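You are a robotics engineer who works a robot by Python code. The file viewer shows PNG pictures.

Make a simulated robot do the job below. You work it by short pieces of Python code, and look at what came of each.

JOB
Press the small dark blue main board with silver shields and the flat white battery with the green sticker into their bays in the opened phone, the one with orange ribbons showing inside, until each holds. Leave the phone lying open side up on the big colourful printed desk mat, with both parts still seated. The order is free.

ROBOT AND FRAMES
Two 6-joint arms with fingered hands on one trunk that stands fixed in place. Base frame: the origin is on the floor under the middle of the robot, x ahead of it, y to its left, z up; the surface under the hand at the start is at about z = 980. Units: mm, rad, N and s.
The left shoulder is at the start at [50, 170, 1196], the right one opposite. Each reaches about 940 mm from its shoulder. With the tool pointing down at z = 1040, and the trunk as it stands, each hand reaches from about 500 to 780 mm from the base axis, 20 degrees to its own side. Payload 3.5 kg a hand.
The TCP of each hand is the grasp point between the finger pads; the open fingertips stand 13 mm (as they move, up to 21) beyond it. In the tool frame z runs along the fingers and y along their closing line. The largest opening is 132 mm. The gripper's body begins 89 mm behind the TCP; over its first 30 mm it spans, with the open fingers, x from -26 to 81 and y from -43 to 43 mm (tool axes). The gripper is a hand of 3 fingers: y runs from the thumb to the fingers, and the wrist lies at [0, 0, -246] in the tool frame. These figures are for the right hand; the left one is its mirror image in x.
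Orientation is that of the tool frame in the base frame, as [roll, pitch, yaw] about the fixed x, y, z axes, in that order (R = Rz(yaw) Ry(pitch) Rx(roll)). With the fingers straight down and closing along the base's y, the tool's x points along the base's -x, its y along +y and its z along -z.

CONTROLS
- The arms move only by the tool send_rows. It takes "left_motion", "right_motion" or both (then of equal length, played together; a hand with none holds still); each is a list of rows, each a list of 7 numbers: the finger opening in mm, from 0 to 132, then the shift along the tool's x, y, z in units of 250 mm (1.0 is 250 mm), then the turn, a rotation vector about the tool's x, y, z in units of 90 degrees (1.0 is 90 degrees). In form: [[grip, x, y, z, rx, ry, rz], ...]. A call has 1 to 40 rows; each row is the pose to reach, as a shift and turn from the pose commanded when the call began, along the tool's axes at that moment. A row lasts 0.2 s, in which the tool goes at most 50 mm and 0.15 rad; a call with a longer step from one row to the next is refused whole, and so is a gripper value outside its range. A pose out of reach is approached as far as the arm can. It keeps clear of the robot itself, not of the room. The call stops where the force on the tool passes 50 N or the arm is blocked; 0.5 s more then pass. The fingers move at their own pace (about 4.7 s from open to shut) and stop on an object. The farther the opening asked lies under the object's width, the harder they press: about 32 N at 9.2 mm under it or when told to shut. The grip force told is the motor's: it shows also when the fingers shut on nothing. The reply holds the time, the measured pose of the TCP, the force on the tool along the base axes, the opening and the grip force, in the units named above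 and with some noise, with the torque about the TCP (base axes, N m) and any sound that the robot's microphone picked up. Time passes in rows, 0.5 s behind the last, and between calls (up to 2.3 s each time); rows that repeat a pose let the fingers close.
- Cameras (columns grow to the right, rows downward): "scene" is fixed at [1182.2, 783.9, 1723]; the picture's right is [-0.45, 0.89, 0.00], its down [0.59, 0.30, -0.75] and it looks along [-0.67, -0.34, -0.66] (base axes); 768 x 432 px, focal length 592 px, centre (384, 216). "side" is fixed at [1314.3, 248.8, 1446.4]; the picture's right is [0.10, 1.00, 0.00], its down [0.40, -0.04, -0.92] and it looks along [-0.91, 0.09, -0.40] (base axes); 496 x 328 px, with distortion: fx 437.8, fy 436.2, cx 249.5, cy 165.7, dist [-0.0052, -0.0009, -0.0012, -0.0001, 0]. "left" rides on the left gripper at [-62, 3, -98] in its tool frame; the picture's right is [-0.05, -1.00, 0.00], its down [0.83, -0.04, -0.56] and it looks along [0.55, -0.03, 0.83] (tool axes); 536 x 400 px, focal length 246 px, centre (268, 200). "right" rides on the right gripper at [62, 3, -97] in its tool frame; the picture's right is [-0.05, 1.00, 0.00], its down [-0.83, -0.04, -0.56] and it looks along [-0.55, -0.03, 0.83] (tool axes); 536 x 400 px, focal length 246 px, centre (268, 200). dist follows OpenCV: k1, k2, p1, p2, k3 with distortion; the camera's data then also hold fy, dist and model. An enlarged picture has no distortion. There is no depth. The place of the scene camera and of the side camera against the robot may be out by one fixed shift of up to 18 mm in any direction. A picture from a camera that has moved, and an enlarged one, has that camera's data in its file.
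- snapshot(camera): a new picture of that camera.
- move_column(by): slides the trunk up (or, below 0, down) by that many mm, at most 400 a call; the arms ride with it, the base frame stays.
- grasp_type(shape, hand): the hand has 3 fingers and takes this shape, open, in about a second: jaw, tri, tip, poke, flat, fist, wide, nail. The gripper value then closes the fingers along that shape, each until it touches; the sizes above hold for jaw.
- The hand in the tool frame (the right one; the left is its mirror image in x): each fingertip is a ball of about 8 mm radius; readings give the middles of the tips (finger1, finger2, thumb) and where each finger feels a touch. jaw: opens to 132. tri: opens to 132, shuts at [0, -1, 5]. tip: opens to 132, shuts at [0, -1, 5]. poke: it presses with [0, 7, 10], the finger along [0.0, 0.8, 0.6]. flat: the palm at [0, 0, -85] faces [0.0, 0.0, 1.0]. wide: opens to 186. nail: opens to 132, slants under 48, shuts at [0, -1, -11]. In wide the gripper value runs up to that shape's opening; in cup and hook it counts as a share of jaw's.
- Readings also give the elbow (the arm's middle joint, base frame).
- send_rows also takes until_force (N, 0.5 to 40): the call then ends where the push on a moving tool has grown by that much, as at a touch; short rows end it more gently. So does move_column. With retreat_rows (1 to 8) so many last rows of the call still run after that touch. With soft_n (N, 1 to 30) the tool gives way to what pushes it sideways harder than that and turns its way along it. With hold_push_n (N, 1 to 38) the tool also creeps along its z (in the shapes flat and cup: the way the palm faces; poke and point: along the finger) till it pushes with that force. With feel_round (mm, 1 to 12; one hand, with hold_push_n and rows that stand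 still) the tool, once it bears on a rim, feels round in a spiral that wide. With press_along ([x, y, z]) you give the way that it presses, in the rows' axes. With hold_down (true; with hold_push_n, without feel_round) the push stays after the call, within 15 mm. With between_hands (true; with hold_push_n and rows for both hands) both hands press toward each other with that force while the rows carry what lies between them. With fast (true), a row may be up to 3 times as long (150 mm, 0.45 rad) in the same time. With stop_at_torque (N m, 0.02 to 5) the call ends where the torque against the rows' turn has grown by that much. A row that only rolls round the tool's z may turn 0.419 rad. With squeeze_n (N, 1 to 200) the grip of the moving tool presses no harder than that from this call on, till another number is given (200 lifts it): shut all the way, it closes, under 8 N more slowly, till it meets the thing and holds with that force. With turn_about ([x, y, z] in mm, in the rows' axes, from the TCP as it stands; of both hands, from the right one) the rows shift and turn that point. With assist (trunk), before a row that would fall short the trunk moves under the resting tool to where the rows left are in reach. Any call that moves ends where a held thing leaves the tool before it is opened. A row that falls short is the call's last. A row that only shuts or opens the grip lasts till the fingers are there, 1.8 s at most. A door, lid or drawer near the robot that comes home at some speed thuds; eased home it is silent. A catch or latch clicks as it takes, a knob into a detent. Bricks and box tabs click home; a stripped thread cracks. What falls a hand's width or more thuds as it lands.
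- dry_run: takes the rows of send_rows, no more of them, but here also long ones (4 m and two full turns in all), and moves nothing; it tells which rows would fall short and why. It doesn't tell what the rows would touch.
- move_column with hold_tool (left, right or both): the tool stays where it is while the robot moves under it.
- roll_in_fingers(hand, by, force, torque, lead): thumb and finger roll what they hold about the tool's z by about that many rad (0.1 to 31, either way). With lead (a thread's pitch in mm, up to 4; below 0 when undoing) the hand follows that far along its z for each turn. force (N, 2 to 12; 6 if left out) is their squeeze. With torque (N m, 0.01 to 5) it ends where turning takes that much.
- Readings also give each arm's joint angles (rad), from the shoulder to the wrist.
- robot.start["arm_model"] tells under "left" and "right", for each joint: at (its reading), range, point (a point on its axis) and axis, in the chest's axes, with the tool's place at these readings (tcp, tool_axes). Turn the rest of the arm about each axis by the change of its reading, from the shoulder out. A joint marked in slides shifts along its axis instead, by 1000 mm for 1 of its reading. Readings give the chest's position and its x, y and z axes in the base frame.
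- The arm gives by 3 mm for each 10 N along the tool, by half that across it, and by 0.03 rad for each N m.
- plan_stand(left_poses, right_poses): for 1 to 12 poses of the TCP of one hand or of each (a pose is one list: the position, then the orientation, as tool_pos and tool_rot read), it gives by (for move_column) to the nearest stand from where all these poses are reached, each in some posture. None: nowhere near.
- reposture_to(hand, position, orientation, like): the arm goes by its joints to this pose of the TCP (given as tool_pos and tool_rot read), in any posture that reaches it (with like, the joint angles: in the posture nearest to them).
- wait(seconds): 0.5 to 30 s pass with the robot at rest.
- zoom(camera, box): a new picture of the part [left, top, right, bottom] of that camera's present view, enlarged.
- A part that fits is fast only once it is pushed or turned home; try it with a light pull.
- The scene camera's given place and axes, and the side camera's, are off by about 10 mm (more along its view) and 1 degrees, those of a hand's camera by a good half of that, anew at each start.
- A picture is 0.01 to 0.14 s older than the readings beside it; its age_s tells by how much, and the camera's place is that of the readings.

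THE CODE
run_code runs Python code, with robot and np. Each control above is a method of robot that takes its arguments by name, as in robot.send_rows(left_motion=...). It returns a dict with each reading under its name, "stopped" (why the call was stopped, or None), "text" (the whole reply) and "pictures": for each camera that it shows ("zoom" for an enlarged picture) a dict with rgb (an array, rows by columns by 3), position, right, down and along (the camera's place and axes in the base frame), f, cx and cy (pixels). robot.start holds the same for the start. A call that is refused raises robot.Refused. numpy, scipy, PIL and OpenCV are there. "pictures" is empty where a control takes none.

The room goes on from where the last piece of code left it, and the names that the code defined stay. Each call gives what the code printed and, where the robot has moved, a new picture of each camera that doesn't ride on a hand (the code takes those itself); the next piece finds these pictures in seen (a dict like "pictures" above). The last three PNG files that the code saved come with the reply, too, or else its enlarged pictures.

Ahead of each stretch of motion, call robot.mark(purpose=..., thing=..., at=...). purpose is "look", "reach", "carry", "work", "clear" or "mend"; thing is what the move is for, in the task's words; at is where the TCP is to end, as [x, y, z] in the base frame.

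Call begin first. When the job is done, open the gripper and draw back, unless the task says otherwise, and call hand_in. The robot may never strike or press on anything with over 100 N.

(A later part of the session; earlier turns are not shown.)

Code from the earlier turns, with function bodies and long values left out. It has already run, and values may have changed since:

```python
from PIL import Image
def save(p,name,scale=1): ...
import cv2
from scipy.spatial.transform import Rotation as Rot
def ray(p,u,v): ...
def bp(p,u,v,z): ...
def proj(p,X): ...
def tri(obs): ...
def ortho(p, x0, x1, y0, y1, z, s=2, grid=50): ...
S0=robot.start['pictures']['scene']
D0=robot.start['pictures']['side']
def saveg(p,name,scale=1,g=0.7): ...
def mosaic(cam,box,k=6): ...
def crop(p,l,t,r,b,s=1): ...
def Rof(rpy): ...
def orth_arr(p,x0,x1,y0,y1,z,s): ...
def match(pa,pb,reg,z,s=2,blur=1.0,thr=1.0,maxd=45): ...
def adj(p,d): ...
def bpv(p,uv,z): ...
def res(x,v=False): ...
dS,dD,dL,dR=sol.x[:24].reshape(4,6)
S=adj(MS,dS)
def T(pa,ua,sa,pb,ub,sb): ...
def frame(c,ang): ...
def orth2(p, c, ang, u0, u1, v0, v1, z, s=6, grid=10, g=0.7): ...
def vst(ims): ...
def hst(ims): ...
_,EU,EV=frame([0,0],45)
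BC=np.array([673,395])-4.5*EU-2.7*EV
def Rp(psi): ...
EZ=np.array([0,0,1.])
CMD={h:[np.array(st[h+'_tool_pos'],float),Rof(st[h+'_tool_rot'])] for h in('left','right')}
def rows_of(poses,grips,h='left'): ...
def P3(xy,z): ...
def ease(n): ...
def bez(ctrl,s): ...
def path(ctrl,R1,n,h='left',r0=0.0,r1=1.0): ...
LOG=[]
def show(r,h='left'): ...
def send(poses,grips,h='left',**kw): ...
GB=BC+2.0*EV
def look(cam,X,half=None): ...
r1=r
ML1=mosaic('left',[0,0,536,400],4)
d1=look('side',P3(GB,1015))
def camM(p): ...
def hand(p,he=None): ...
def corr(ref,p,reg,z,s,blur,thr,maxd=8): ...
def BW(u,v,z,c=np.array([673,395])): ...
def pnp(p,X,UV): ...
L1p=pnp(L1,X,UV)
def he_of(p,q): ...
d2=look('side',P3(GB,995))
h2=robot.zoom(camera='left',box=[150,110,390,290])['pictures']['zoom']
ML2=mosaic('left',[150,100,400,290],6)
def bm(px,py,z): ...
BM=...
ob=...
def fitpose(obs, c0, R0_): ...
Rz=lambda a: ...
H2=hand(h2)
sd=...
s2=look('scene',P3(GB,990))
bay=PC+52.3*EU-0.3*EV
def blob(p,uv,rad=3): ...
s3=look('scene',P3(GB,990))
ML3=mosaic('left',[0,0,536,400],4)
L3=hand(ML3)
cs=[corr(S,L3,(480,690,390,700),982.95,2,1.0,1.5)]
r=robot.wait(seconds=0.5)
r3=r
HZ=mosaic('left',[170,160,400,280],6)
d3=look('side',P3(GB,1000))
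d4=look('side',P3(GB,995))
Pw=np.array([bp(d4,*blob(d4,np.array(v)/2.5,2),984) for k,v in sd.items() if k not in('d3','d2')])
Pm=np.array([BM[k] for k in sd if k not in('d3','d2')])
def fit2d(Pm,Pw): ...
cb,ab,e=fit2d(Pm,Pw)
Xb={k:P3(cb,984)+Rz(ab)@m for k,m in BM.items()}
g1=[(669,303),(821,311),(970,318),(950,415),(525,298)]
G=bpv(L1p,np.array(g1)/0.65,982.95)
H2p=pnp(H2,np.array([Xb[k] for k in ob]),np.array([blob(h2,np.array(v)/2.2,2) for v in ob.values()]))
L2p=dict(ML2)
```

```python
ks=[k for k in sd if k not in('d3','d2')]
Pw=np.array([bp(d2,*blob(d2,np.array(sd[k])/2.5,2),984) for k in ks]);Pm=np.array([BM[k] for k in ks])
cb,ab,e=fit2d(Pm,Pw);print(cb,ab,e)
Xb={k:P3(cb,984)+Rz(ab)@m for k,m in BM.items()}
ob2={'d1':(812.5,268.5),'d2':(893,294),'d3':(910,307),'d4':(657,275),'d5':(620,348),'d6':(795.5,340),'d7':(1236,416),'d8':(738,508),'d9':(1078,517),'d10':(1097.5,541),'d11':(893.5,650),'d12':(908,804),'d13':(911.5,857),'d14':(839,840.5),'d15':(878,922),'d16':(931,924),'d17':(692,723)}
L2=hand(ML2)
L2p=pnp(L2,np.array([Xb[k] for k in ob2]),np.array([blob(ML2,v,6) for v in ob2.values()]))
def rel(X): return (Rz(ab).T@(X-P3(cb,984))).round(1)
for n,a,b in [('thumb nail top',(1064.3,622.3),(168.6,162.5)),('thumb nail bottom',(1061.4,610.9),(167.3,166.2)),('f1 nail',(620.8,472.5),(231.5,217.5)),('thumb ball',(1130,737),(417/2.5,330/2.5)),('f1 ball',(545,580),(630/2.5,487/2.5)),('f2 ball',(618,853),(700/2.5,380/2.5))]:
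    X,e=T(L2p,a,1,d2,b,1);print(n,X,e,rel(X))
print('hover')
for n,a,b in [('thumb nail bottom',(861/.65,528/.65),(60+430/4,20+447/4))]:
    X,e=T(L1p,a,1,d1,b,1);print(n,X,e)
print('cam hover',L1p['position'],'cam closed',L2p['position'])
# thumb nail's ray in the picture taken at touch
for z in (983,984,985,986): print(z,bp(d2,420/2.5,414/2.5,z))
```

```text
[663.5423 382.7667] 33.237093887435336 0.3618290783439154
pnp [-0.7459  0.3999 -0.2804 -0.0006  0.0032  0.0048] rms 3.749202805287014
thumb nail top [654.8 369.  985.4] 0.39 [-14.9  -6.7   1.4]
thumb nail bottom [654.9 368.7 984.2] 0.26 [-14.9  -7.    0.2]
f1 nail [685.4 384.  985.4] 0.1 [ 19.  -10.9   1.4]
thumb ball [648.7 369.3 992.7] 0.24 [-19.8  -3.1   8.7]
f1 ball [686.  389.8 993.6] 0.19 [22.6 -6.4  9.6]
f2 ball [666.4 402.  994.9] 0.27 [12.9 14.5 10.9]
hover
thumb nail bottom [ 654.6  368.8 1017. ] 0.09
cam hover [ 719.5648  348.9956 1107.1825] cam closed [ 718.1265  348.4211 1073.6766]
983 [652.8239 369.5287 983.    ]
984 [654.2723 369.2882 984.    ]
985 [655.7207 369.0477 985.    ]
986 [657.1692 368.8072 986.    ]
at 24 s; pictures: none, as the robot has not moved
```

```python
for k,v in ob2.items(): print(k,(proj(L2p,Xb[k])-blob(ML2,v,6)).round(1),end=' ')
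print()
import glob,os
fs=sorted(glob.glob('*_zoom.png'),key=lambda f:int(f.split('_')[0]))
sides=[f for f in fs if Image.open(f).size[0]==496][-8:];print(sides)
# hand's height from the plain side pictures after each call
def tm(a,b,c,h=22,dy=0):
    A=cv2.resize(cv2.cvtColor(np.asarray(a['rgb']).astype(np.uint8),cv2.COLOR_RGB2GRAY),None,fx=10,fy=10,interpolation=cv2.INTER_CUBIC)
    B=cv2.resize(cv2.cvtColor(np.asarray(b['rgb']).astype(np.uint8),cv2.COLOR_RGB2GRAY),None,fx=10,fy=10,interpolation=cv2.INTER_CUBIC)
    t=A[(c[1]-h)*10:(c[1]+h)*10,(c[0]-12)*10:(c[0]+12)*10]
    _,m,_,l=cv2.minMaxLoc(cv2.matchTemplate(B,t,cv2.TM_CCOEFF_NORMED));return np.array(l)/10-np.array([c[0]-12,c[1]-h]),round(m,2)
DD=adj(D0,dD);SS=adj(S0,dS)
for cam,P in(('side',DD),('scene',SS)):
    c=proj(P,P3(GB,982+125)).round().astype(int);per=proj(P,P3(GB,982+126))-proj(P,P3(GB,982+125))
    print(cam,c,per,[ (lambda o:(round(o[0][0],2),round(o[0][1]/per[1],2),o[1]))(tm(LOG[1]['pictures'][cam],LOG[i]['pictures'][cam],c,16)) for i in(0,2,3)])
```

```text
d1 [-8. -2.] d2 [0.5 0.1] d3 [0.3 0.3] d4 [17.5  5.5] d5 [-0.8 -0.5] d6 [0.7 0.1] d7 [ 0.2 -1.2] d8 [-0.4 -0.5] d9 [ 0.4 -0.2] d10 [-2.4  4.5] d11 [-3.6  5.4] d12 [ 0.1 -0.4] d13 [ 0.  -0.4] d14 [ 0.3 -0.3] d15 [-0.   0.3] d16 [0.3 0.2] d17 [ 0.2 -0. ] 
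[]
Traceback (most recent call last):
  File "code26", line 16, in <module>
    print(cam,c,per,[ (lambda o:(round(o[0][0],2),round(o[0][1]/per[1],2),o[1]))(tm(LOG[1]['pictures'][cam],LOG[i]['pictures'][cam],c,16)) for i in(0,2,3)])
                                                                                    ~~~~~~~~~~~~~~~~~~^^^^^
KeyError: 'side'
at 24 s; pictures: none, as the robot has not moved
```

```python
def gold(p,minarea=6):
    a=np.asarray(p['rgb']).astype(float)
    m=((a[...,0]-a[...,2])>12)&(a[...,0]>50)
    n,lab,stt,cen=cv2.connectedComponentsWithStats(m.astype(np.uint8))
    return np.array([cen[i]+.5 for i in range(1,n) if minarea<=stt[i,4]<160 and max(stt[i,2:4])<16])
g=bpv(L1p,gold(ML1,5),984);g=np.stack([(g[:,:2]-BC)@EU,(g[:,:2]-BC)@EV,0*g[:,2]],1)
DOTS=g[(abs(g[:,0])<22)&(abs(g[:,1])<31)]
for k in BM:
    j=np.argmin(np.linalg.norm(DOTS-BM[k],axis=1));
    if np.linalg.norm(DOTS[j]-BM[k])<1.5: BM[k]=DOTS[j]
Pm=np.array([BM[k] for k in ks]);cb,ab,e=fit2d(Pm,Pw);print(len(DOTS),cb,ab,e)
Xb={k:P3(cb,984)+Rz(ab)@m for k,m in BM.items()}
L2p=pnp(L2,np.array([Xb[k] for k in ob2]),np.array([blob(ML2,v,6) for v in ob2.values()]))
for n,a,b in [('thumb nail top',(1064.3,622.3),(168.6,162.5)),('thumb nail bottom',(1061.4,610.9),(167.3,166.2)),('f1 nail',(620.8,472.5),(231.5,217.5)),('thumb ball',(1130,737),(417/2.5,330/2.5)),('f1 ball',(545,580),(630/2.5,487/2.5)),('f2 ball',(618,853),(700/2.5,380/2.5))]:
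    X,e=T(L2p,a,1,d2,b,1);print(n,X,e,rel(X))
print(L1p['position'],L2p['position'])
print(sorted(f for f in os.listdir('.') if f.endswith('.png'))[-30:])
# fingers in the hand camera: hover, closed, now
def sub(p,box,k):
    s=p['f']/246.225;return crop(p,p['cx']+(box[0]-268)*s,p['cy']+(box[1]-200)*s,p['cx']+(box[2]-268)*s,p['cy']+(box[3]-200)*s,k/s)
vst([Image.fromarray((255*(sub(p,[310,195,400,255],8)['rgb']/255.)**.5).astype(np.uint8)) for p in (ML1,ML2,HZ)]).save('z1.png')
```

```text
170 [663.3709 382.8101] 33.08491215304972 0.056199288939377076
pnp [-1.0286  0.0702 -0.1455  0.0015  0.0016  0.0024] rms 1.22712401864813
thumb nail top [654.5 369.  985.2] 0.38 [-15.   -6.7   1.2]
thumb nail bottom [654.6 368.8 984. ] 0.25 [-15.  -7.   0.]
f1 nail [685.3 384.  985.3] 0.1 [ 19.  -11.    1.3]
thumb ball [648.4 369.4 992.5] 0.23 [-19.9  -3.1   8.5]
f1 ball [685.9 389.8 993.5] 0.18 [22.7 -6.4  9.5]
f2 ball [666.3 402.1 994.8] 0.23 [13.  14.6 10.8]
[ 719.5648  348.9956 1107.1825] [ 717.8439  348.0914 1073.8115]
['z1.png', 'z2.png', 'z3.png']
at 24 s; pictures: z1.png
```

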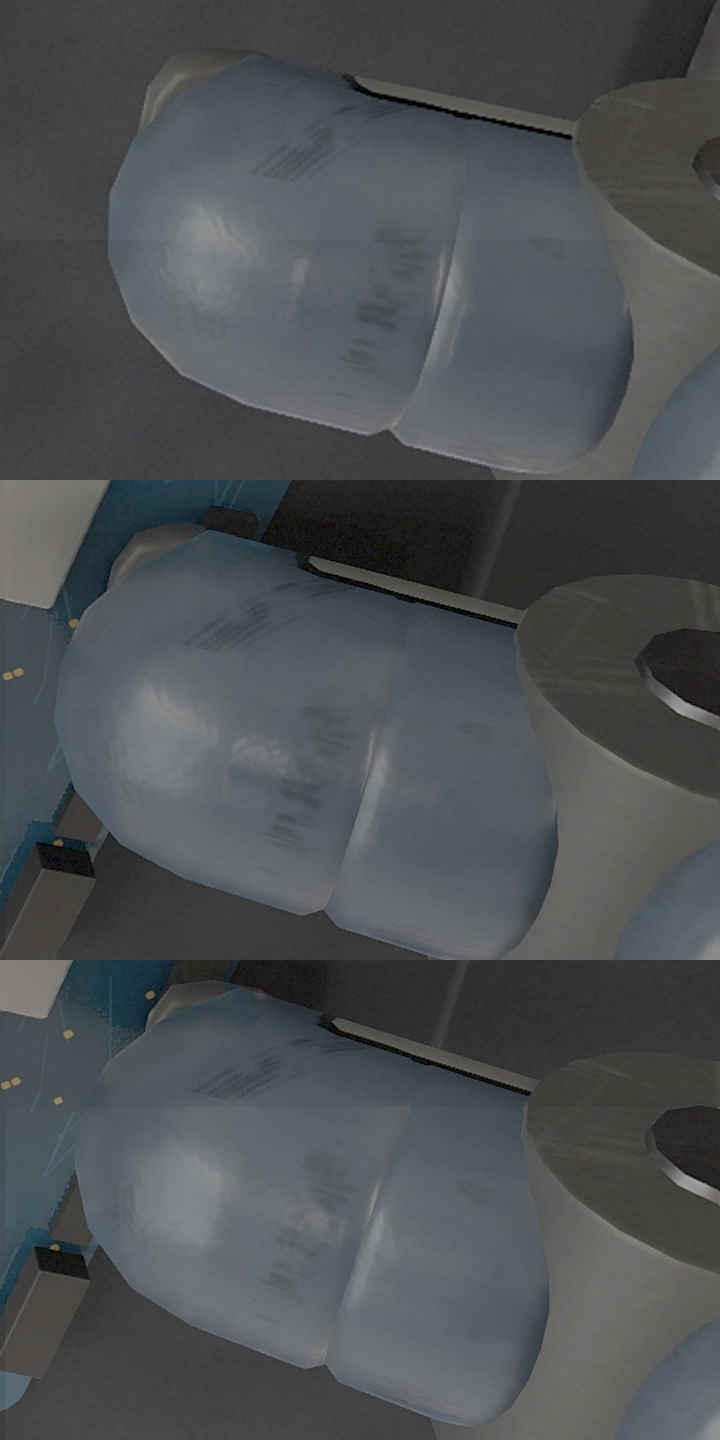

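```python
Rh=Rof(r1['left_tool_rot']);ph=P3(BC+0.1*EU+1.4*EV,1014.8)
CT_R=Rh.T@camM(L1p);CT_p=Rh.T@(L1p['position']-ph);print(CT_p)
def tool_from(L):
    R=camM(L)@CT_R.T;return L['position']-R@CT_p,R
def cam_at(p,pos,R):
    q=dict(p);q['position']=pos+R@CT_p;q['right'],q['down'],q['along']=(R@CT_R).T;return q
def camr(p,r): return cam_at(p,np.array(r['left_tool_pos']),Rof(r['left_tool_rot']))
BMA=np.array(list(BM.values()))
def dots_in(L,c,R,tol=2.0):
    g=gold(L,8);pr=proj(L,c+BMA@R.T);sc=L['f']/np.linalg.norm(c-L['position'])
    dd=g[None]-pr[:,None];best=None
    for off in dd[np.linalg.norm(dd,axis=2)<tol*2*sc]:
        n=np.linalg.norm(dd-off,axis=2);k=(n.min(1)<0.55*sc)
        if best is None or k.sum()>best[0].sum(): best=(k,n.argmin(1))
    k,j=best;return BMA[k],g[j[k]]
m,uv=dots_in(camr(HZ,r3),P3(cb,984),Rz(ab));m3,uv3=dots_in(camr(ML3,r3),P3(cb,984),Rz(ab));print(len(m),len(m3))
L3p=pnp(camr(ML3,r3),np.vstack([P3(cb,984)+m3@Rz(ab).T]*3+[cs[0][0]]),np.vstack([uv3]*3+[cs[0][1]]))
pn,Rn=tool_from(L3p);print(pn,Rot.from_matrix(Rn).as_euler('xyz'),tool_from(L2p)[0])
CMD['left']=[0.5*(pn+np.array([672.5,389.3,990.2])),Rof([-3.140,-0.002,2.356])]
_,bu,bv=frame([0,0],ab)
GB=cb+5.0*bv
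robot.mark(purpose='mend',thing='small dark blue main board',at=[float(GB[0]),float(GB[1]),980.0])
ps=path([P3(GB,992),P3(GB,991)],Rp(ab-90),5)+[(P3(GB,z),Rp(ab-90)) for z in (988,984,981,980)]
r=send(ps,42)
```

```text
[-64.1649   4.2561 -92.403 ]
8 8
pnp [-2.5999  1.1013 -0.9937 -0.0032  0.0009  0.0015] rms 0.5192212957722865
[669.9573 390.2362 989.1147] [-3.1372 -0.0004  2.3575] [668.8256 389.7994 981.4469]
time_s: 25.8
left_tool_pos: [660.7, 387.4, 980.0]
left_tool_rot: [-3.137, -0.003, 2.151]
left_contact_force: [0.5, 0.7, 0.9]
left_ft_torque: [0.03, -0.04, 0.01]
left_grip_width: 41.4
left_grip_force: 0.0
left_shape: nail
left_fingertips: [[-12.5, 28.8, -11.4], [11.8, 29.2, -11.2], [-0.1, -30.3, -12.1]]
left_touch: [[-12.4, 24.9, -2.5], [11.2, 24.5, -0.8], -]
left_joint angles: [0.34, 1.62, 0.0, 0.229, 0.0, -1.625, 0.239]
left joints allow a turn about the tool's z of: [3.142, -2.618]
stopped: None | aimed [660.6415 386.9994 980.    ]
at 26 s; pictures: scene, side
```

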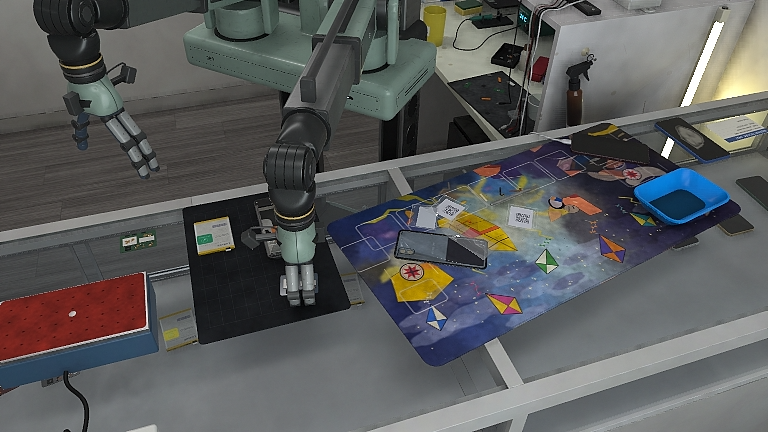

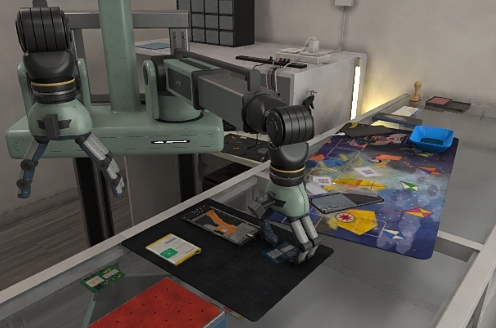

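```python
r4=r
H4=mosaic('left',[150,100,400,290],6);d4=look('side',P3(BC+2*EV,995))
m,uv=dots_in(camr(H4,r4),P3(cb,984),Rz(ab));print(len(m))
L4p=pnp(camr(H4,r4),P3(cb,984)+m@Rz(ab).T,uv)
pn,Rn=tool_from(L4p);print(pn,rel(pn),Rot.from_matrix(Rn).as_euler('xyz'))
saveg(H4,'z1.png',1,0.55);saveg(crop(d4,70,70,380,270,4.5),'z2.png',1,0.55)
```

```text
17
pnp [-1.4002  0.3985  0.4185 -0.003  -0.0013 -0.0031] rms 0.22354552526415922
[659.5753 387.641  980.2143] [-0.5  6.1 -3.8] [-3.1364  0.0002  2.1479]
at 26 s; pictures: z1.png, z2.png
```

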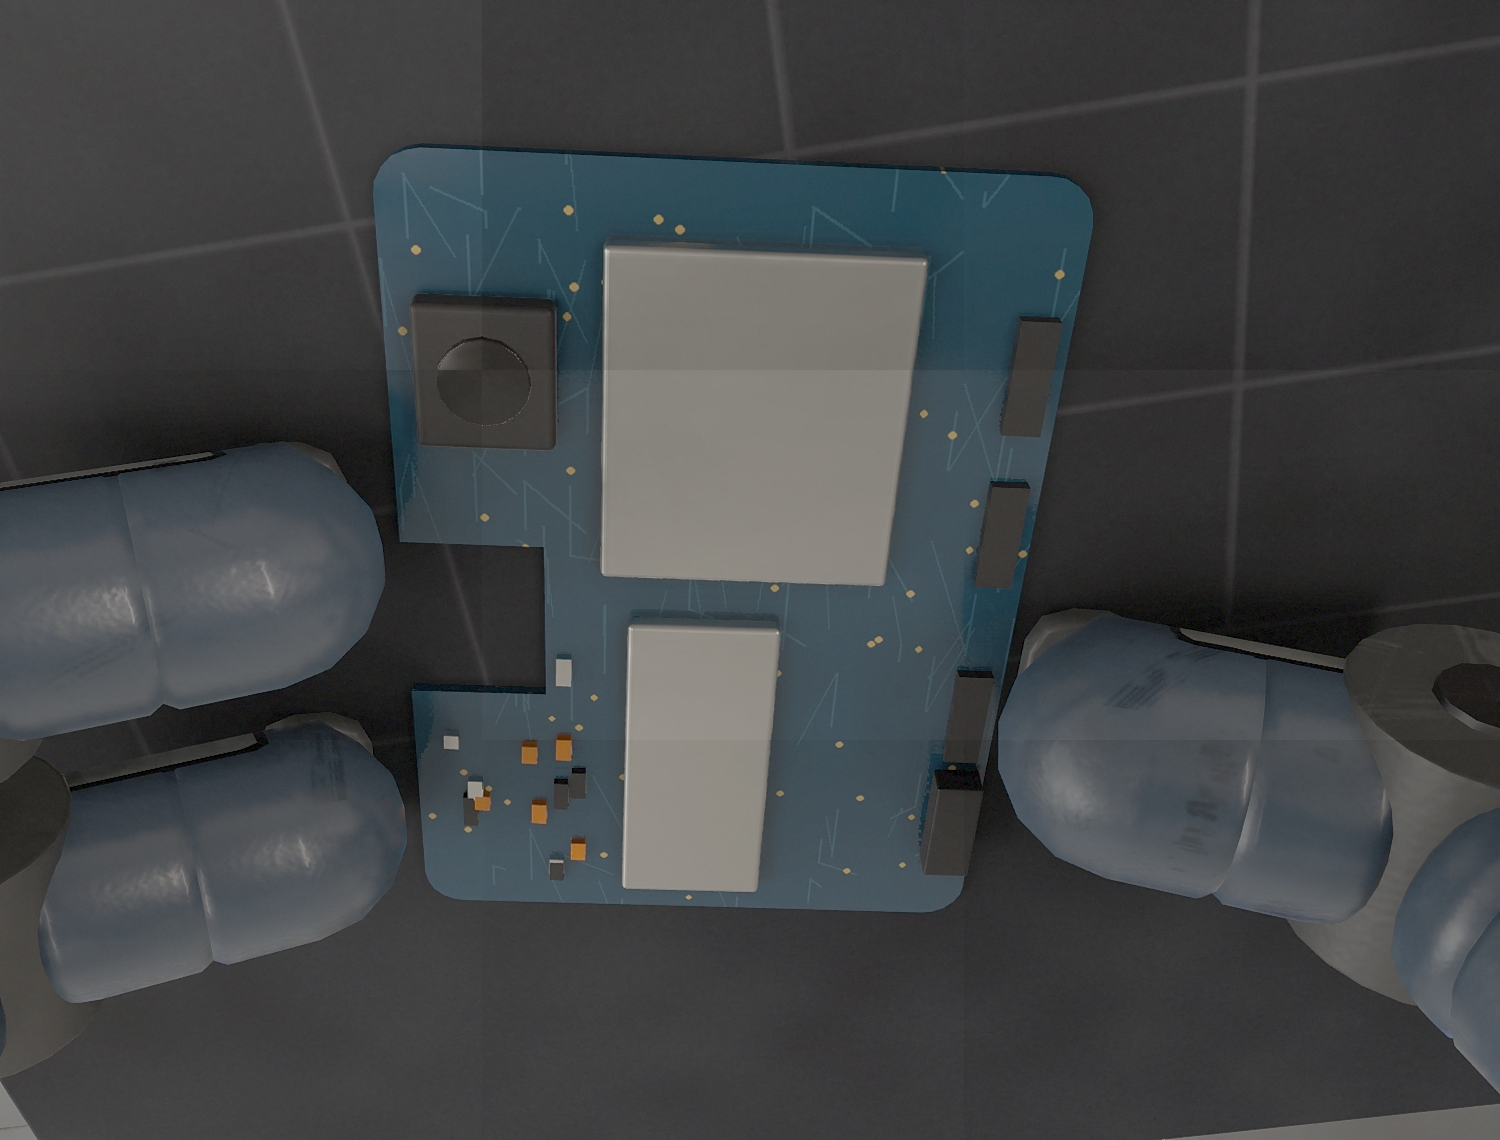

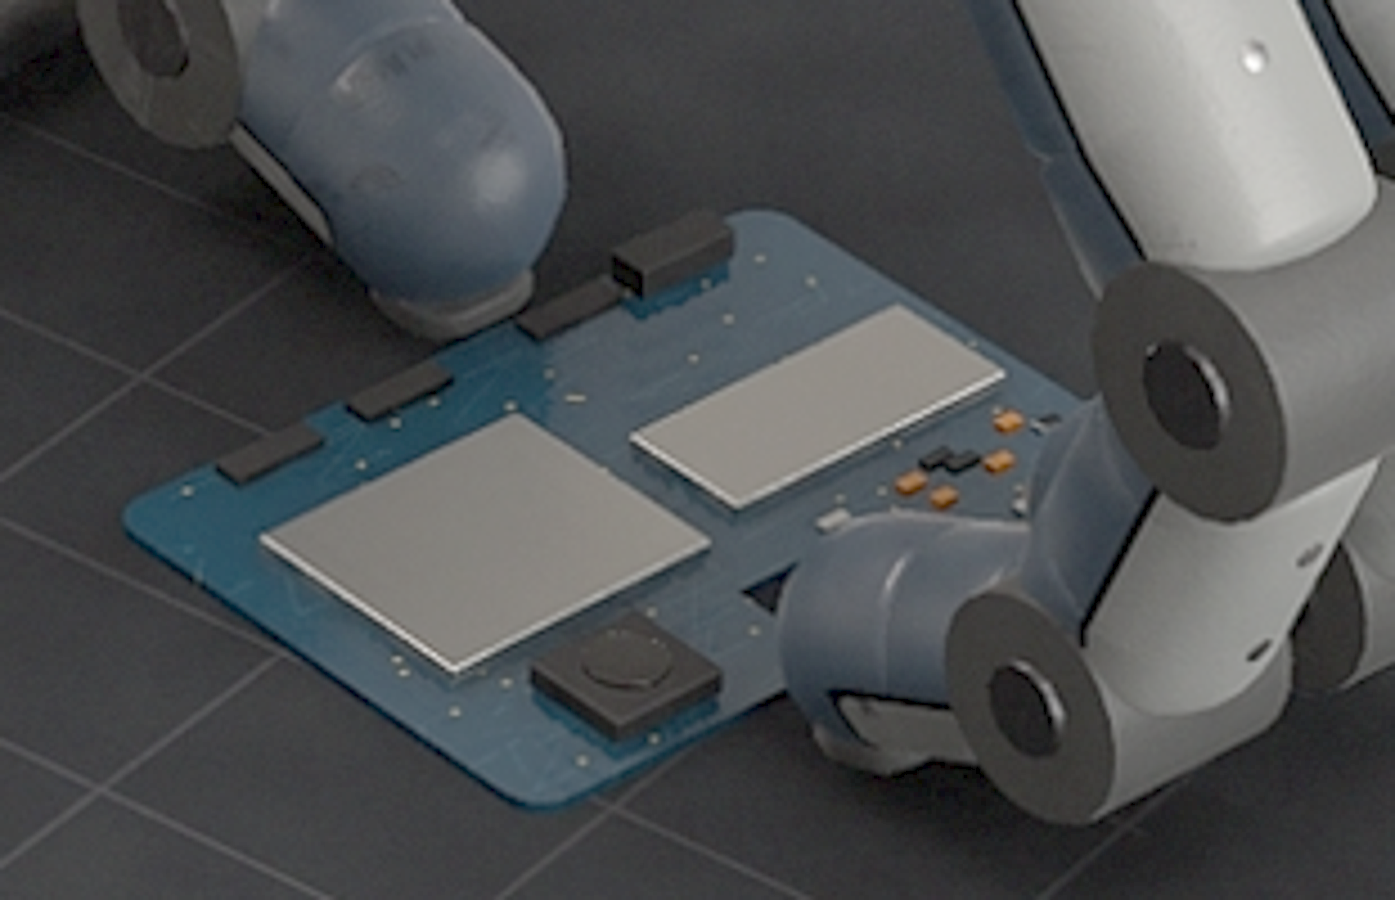

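```python
X,e=T(L4p,(1040,617),1,d4,(70+447/4.5,70+339/4.5),1);print('thumb nail',X,e,rel(X))
Rl=CMD['left'][1]@Rot.from_rotvec([-0.008,0,0]).as_matrix()
print('thumb goes by',(Rl@[0,-25,0]-CMD['left'][1]@[0,-25,0]))
r=send([(CMD['left'][0],Rl)]*4,42,hold_push_n=4)
```

```text
thumb nail [642.4 371.2 983.3] 0.33 [-23.9   1.7  -0.7]
thumb goes by [ 0.0007  0.0004 -0.2   ]
time_s: 26.7
left_tool_pos: [661.0, 387.8, 979.9]
left_tool_rot: [3.134, 0.001, 2.151]
left_contact_force: [1.7, 0.0, 4.8]
left_mean force: [1.32, 0.53, 3.45]
left_ft_torque: [0.03, -0.02, -0.02]
left_grip_width: 41.9
left_grip_force: 0.0
left_shape: nail
left_fingertips: [[-12.5, 28.8, -11.4], [11.8, 29.2, -11.2], [-0.1, -30.3, -12.1]]
left_touch: [[-11.9, 25.6, -2.4], [10.8, 25.1, -3.3], [0.1, -30.3, -3.6]]
left_joint angles: [0.34, 1.62, 0.0, 0.227, -0.002, -1.611, 0.239]
left joints allow a turn about the tool's z of: [3.142, -2.618]
stopped: None | aimed [660.6415 386.9994 980.    ]
at 27 s; pictures: scene, side
```

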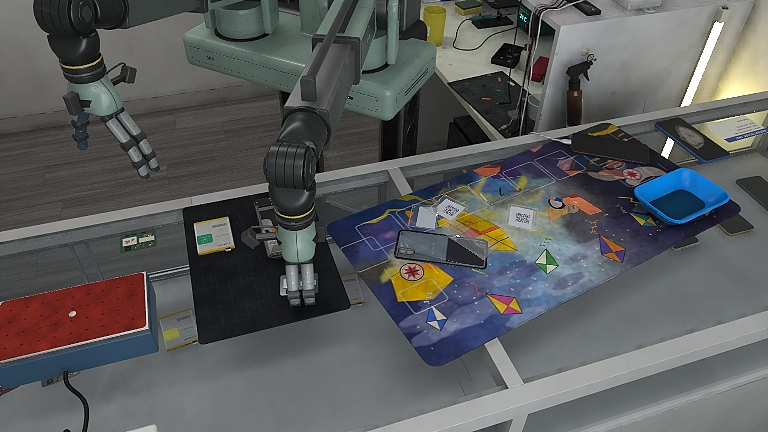

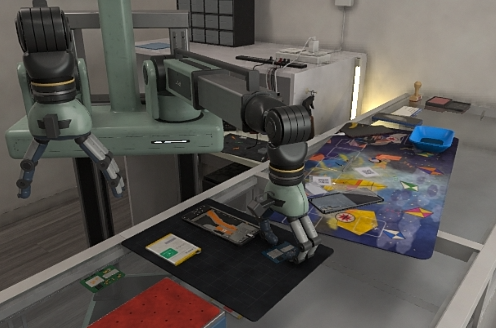

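```python
cp=tuple(CMD['left'])
r=send([cp]*2,0,squeeze_n=5,hold_push_n=3.5);r5=r
H5=mosaic('left',[150,100,400,290],6);d5=look('side',P3(BC+2*EV,995))
saveg(H5,'z1.png',1,0.55);saveg(crop(d5,70,70,380,270,4.5),'z2.png',1,0.55)
```

```text
time_s: 27.7
left_tool_pos: [660.6, 387.9, 979.8]
left_tool_rot: [3.137, 0.001, 2.154]
left_contact_force: [2.1, 0.3, 2.0]
left_mean force: [1.51, 0.2, 2.67]
left_ft_torque: [-0.01, -0.01, 0.01]
left_grip_width: 37.6
left_grip_force: 4.9
left_shape: nail
left_fingertips: [[-11.9, 26.5, -11.1], [11.9, 26.6, -10.6], [-0.3, -28.1, -11.7]]
left_touch: [[-12.4, 22.2, -2.4], [11.8, 21.4, -3.1], [-1.0, -21.5, -3.5]]
left_joint angles: [0.34, 1.62, 0.0, 0.227, -0.002, -1.614, 0.239]
left joints allow a turn about the tool's z of: [3.142, -2.618]
stopped: None | aimed [661.  387.8 979.9]
at 28 s; pictures: scene, side, z1.png, z2.png
```

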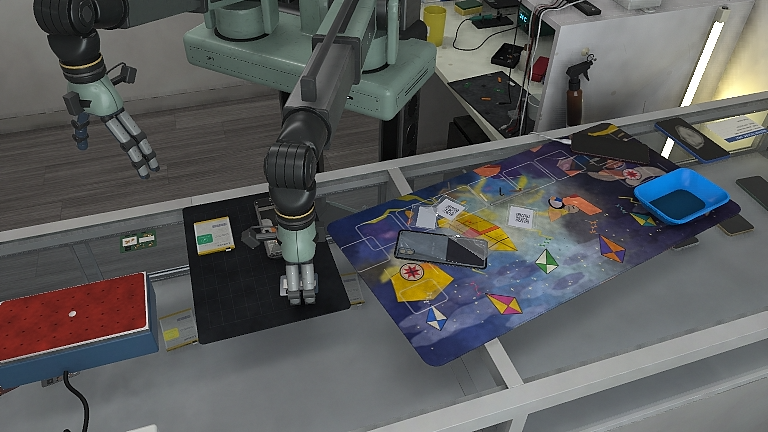

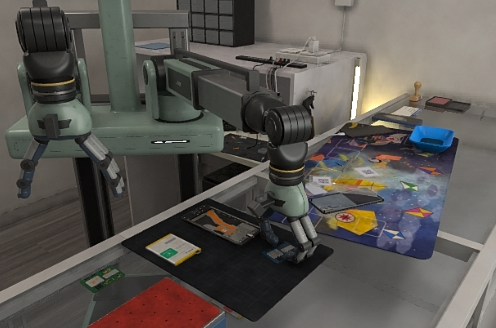

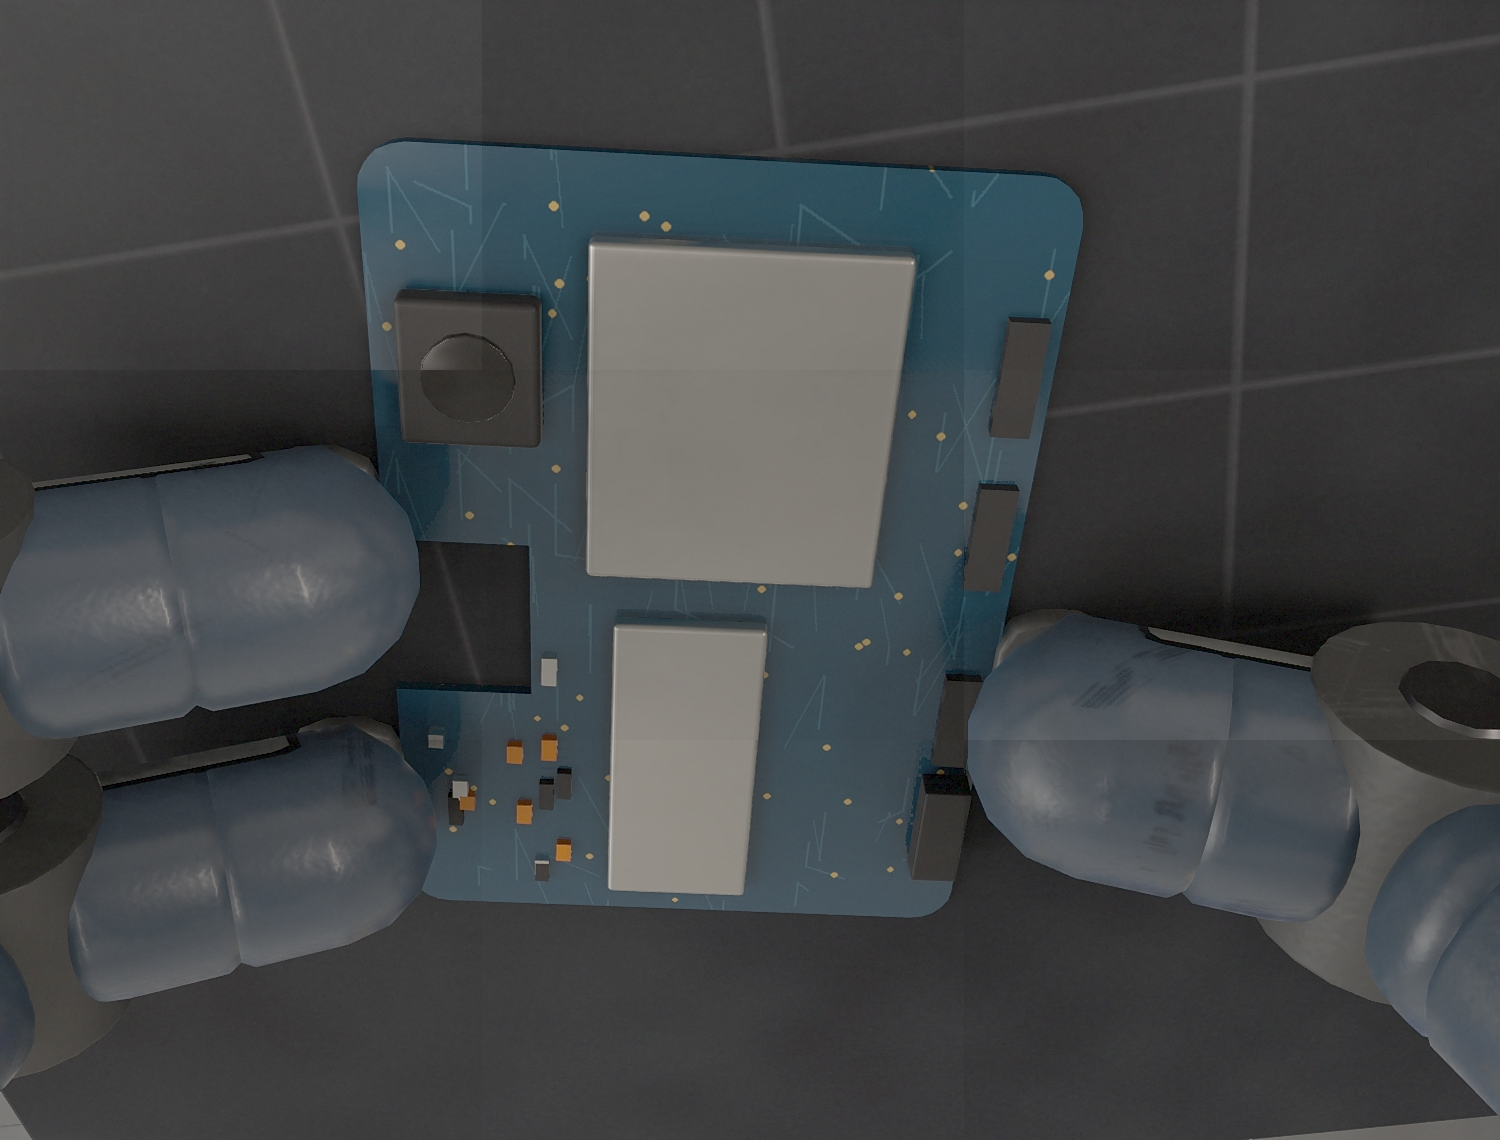

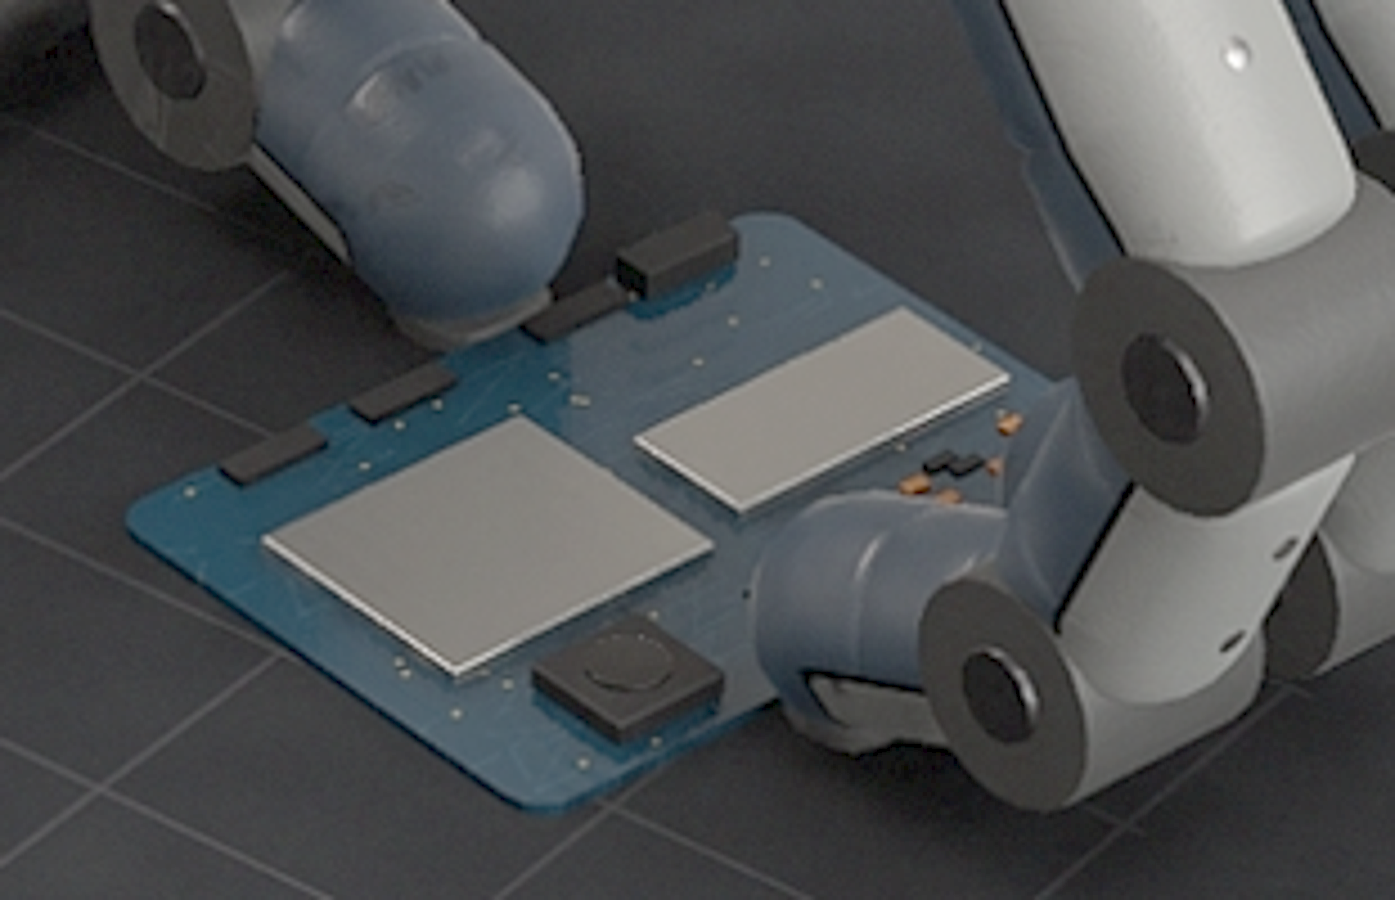

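```python
CMD['left']=[P3(GB,978.7),Rl]
robot.mark(purpose='carry',thing='small dark blue main board',at=[float(bay[0]-4.3),float(bay[1]+4.3),987.0])
r=send([(P3(GB,z),Rl) for z in (981,986,993,999,1002)],0);r6=r
H6=mosaic('left',[150,100,400,290],6);d6=look('side',P3(BC+2*EV,1010))
saveg(H6,'z1.png',0.7,0.55);saveg(d6,'z2.png',2.5,0.55)
```

```text
time_s: 29.1
left_tool_pos: [659.8, 387.9, 1003.2]
left_tool_rot: [3.137, 0.001, 2.154]
left_contact_force: [-0.7, -0.3, -0.2]
left_ft_torque: [0.03, 0.01, 0.01]
left_grip_width: 37.4
left_grip_force: 5.3
left_shape: nail
left_fingertips: [[-11.9, 26.5, -11.1], [11.9, 26.6, -10.6], [-0.3, -28.1, -11.7]]
left_touch: [[-12.7, 21.9, -3.4], [12.2, 22.2, -3.3], [-1.3, -21.8, -4.0]]
left_joint angles: [0.34, 1.655, 0.0, 0.229, -0.002, -1.649, 0.239]
left joints allow a turn about the tool's z of: [3.142, -2.618]
stopped: None | aimed [ 660.6415  386.9994 1002.    ]
at 29 s; pictures: scene, side, z1.png, z2.png
```

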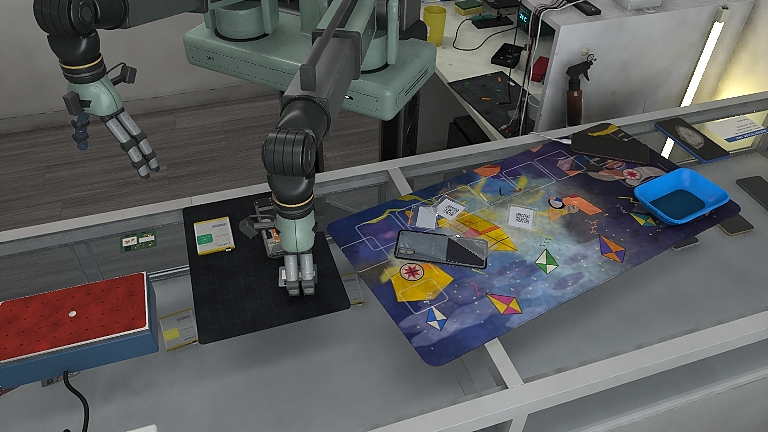

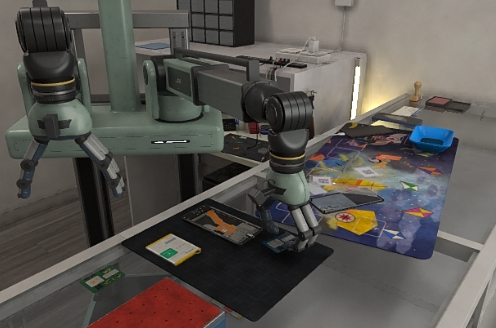

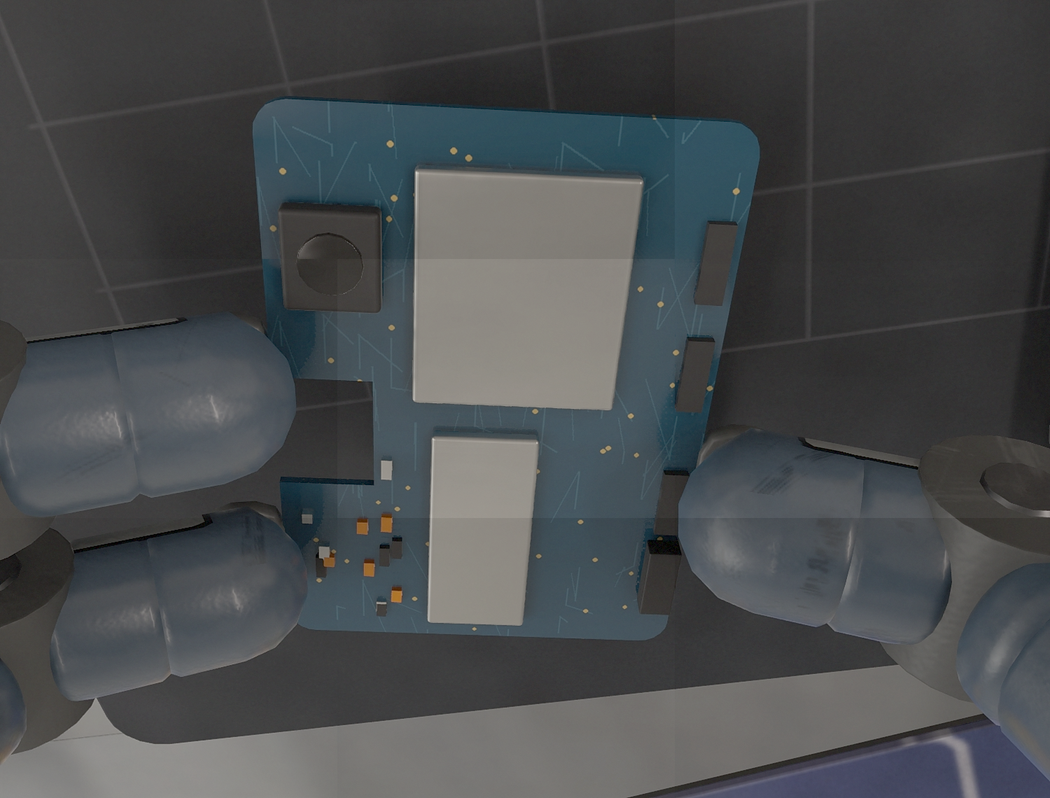

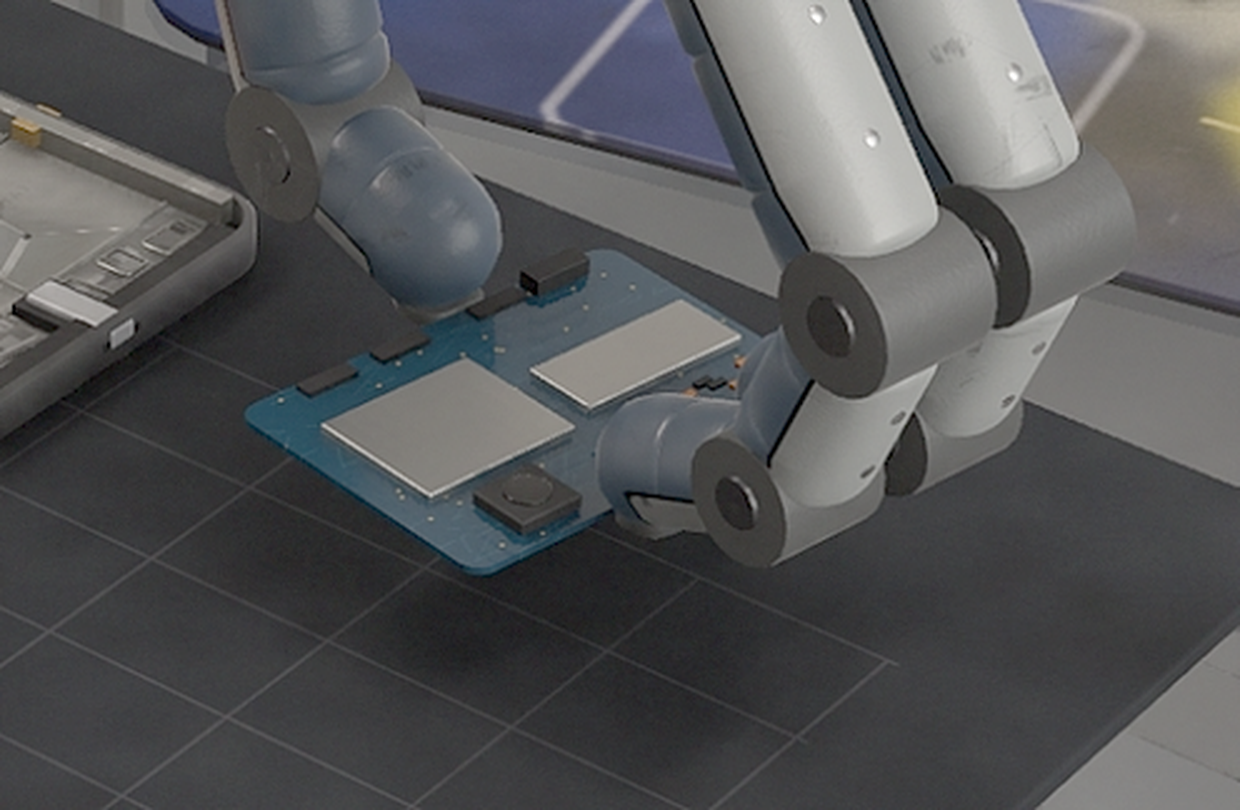

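```python
def board_in_tool(H,guess):
    L=cam_at(H,np.zeros(3),np.eye(3))
    m,uv=dots_in(L,*guess);print('dots',len(m))
    return fitpose([(L,a,b) for a,b in zip(m,uv)],*guess)
g0=(Rn.T@(P3(cb,984)-pn),Rn.T@Rz(ab))
BT5=board_in_tool(H5,g0);BT=board_in_tool(H6,g0)
def tool_for(c,R,OT):
    Rt=R@OT[1].T;return c-Rt@OT[0],Rt
RBt=Rz(45)@Rot.from_euler('y',-3.3,degrees=True).as_matrix()
print(RBt@[22,0,0])
pT,RT=tool_for(P3(bay,996.5),RBt,BT);print(pT,Rot.from_matrix(RT).as_euler('xyz'))
p0=CMD['left'][0]
r=send(path([p0*0.7+pT*0.3+EZ*5,pT+EZ*12,pT],RT,11),0);r7=r
H7=mosaic('left',[60,70,536,300],6);d7=look('side',P3(bay,998))
saveg(H7,'z1.png',0.55,0.55);saveg(d7,'z2.png',2.5,0.55)
```

```text
dots 18
centre [-6.4886  1.501  -4.48  ] rpy deg [-179.9589   -0.2429   90.2465] rms mm 0.05317228134039437
dots 17
centre [-6.4688  1.3047 -4.2783] rpy deg [-179.9034    0.1044   90.2714] rms mm 0.013945843830070494
[15.5306 15.5306  1.2664]
[590.5862 317.7797 992.1431] [3.0858 0.0019 2.3608]
time_s: 31.7
left_tool_pos: [590.4, 318.3, 992.1]
left_tool_rot: [3.091, 0.005, 2.361]
left_contact_force: [0.1, -0.6, -0.5]
left_ft_torque: [-0.01, -0.06, 0.0]
left_grip_width: 37.4
left_grip_force: 4.9
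left_shape: nail
left_fingertips: [[-11.9, 26.5, -11.1], [11.9, 26.6, -10.6], [-0.3, -28.1, -11.7]]
left_touch: [[-12.0, 22.2, -2.7], [11.9, 21.7, -3.5], [-1.6, -22.1, -4.0]]
left_joint angles: [0.257, 1.649, 0.0, 0.129, -0.023, -1.602, 0.531]
left joints allow a turn about the tool's z of: [3.491, -2.443]
stopped: None | aimed [590.5862 317.7797 992.1431]
at 32 s; pictures: scene, side, z1.png, z2.png
```

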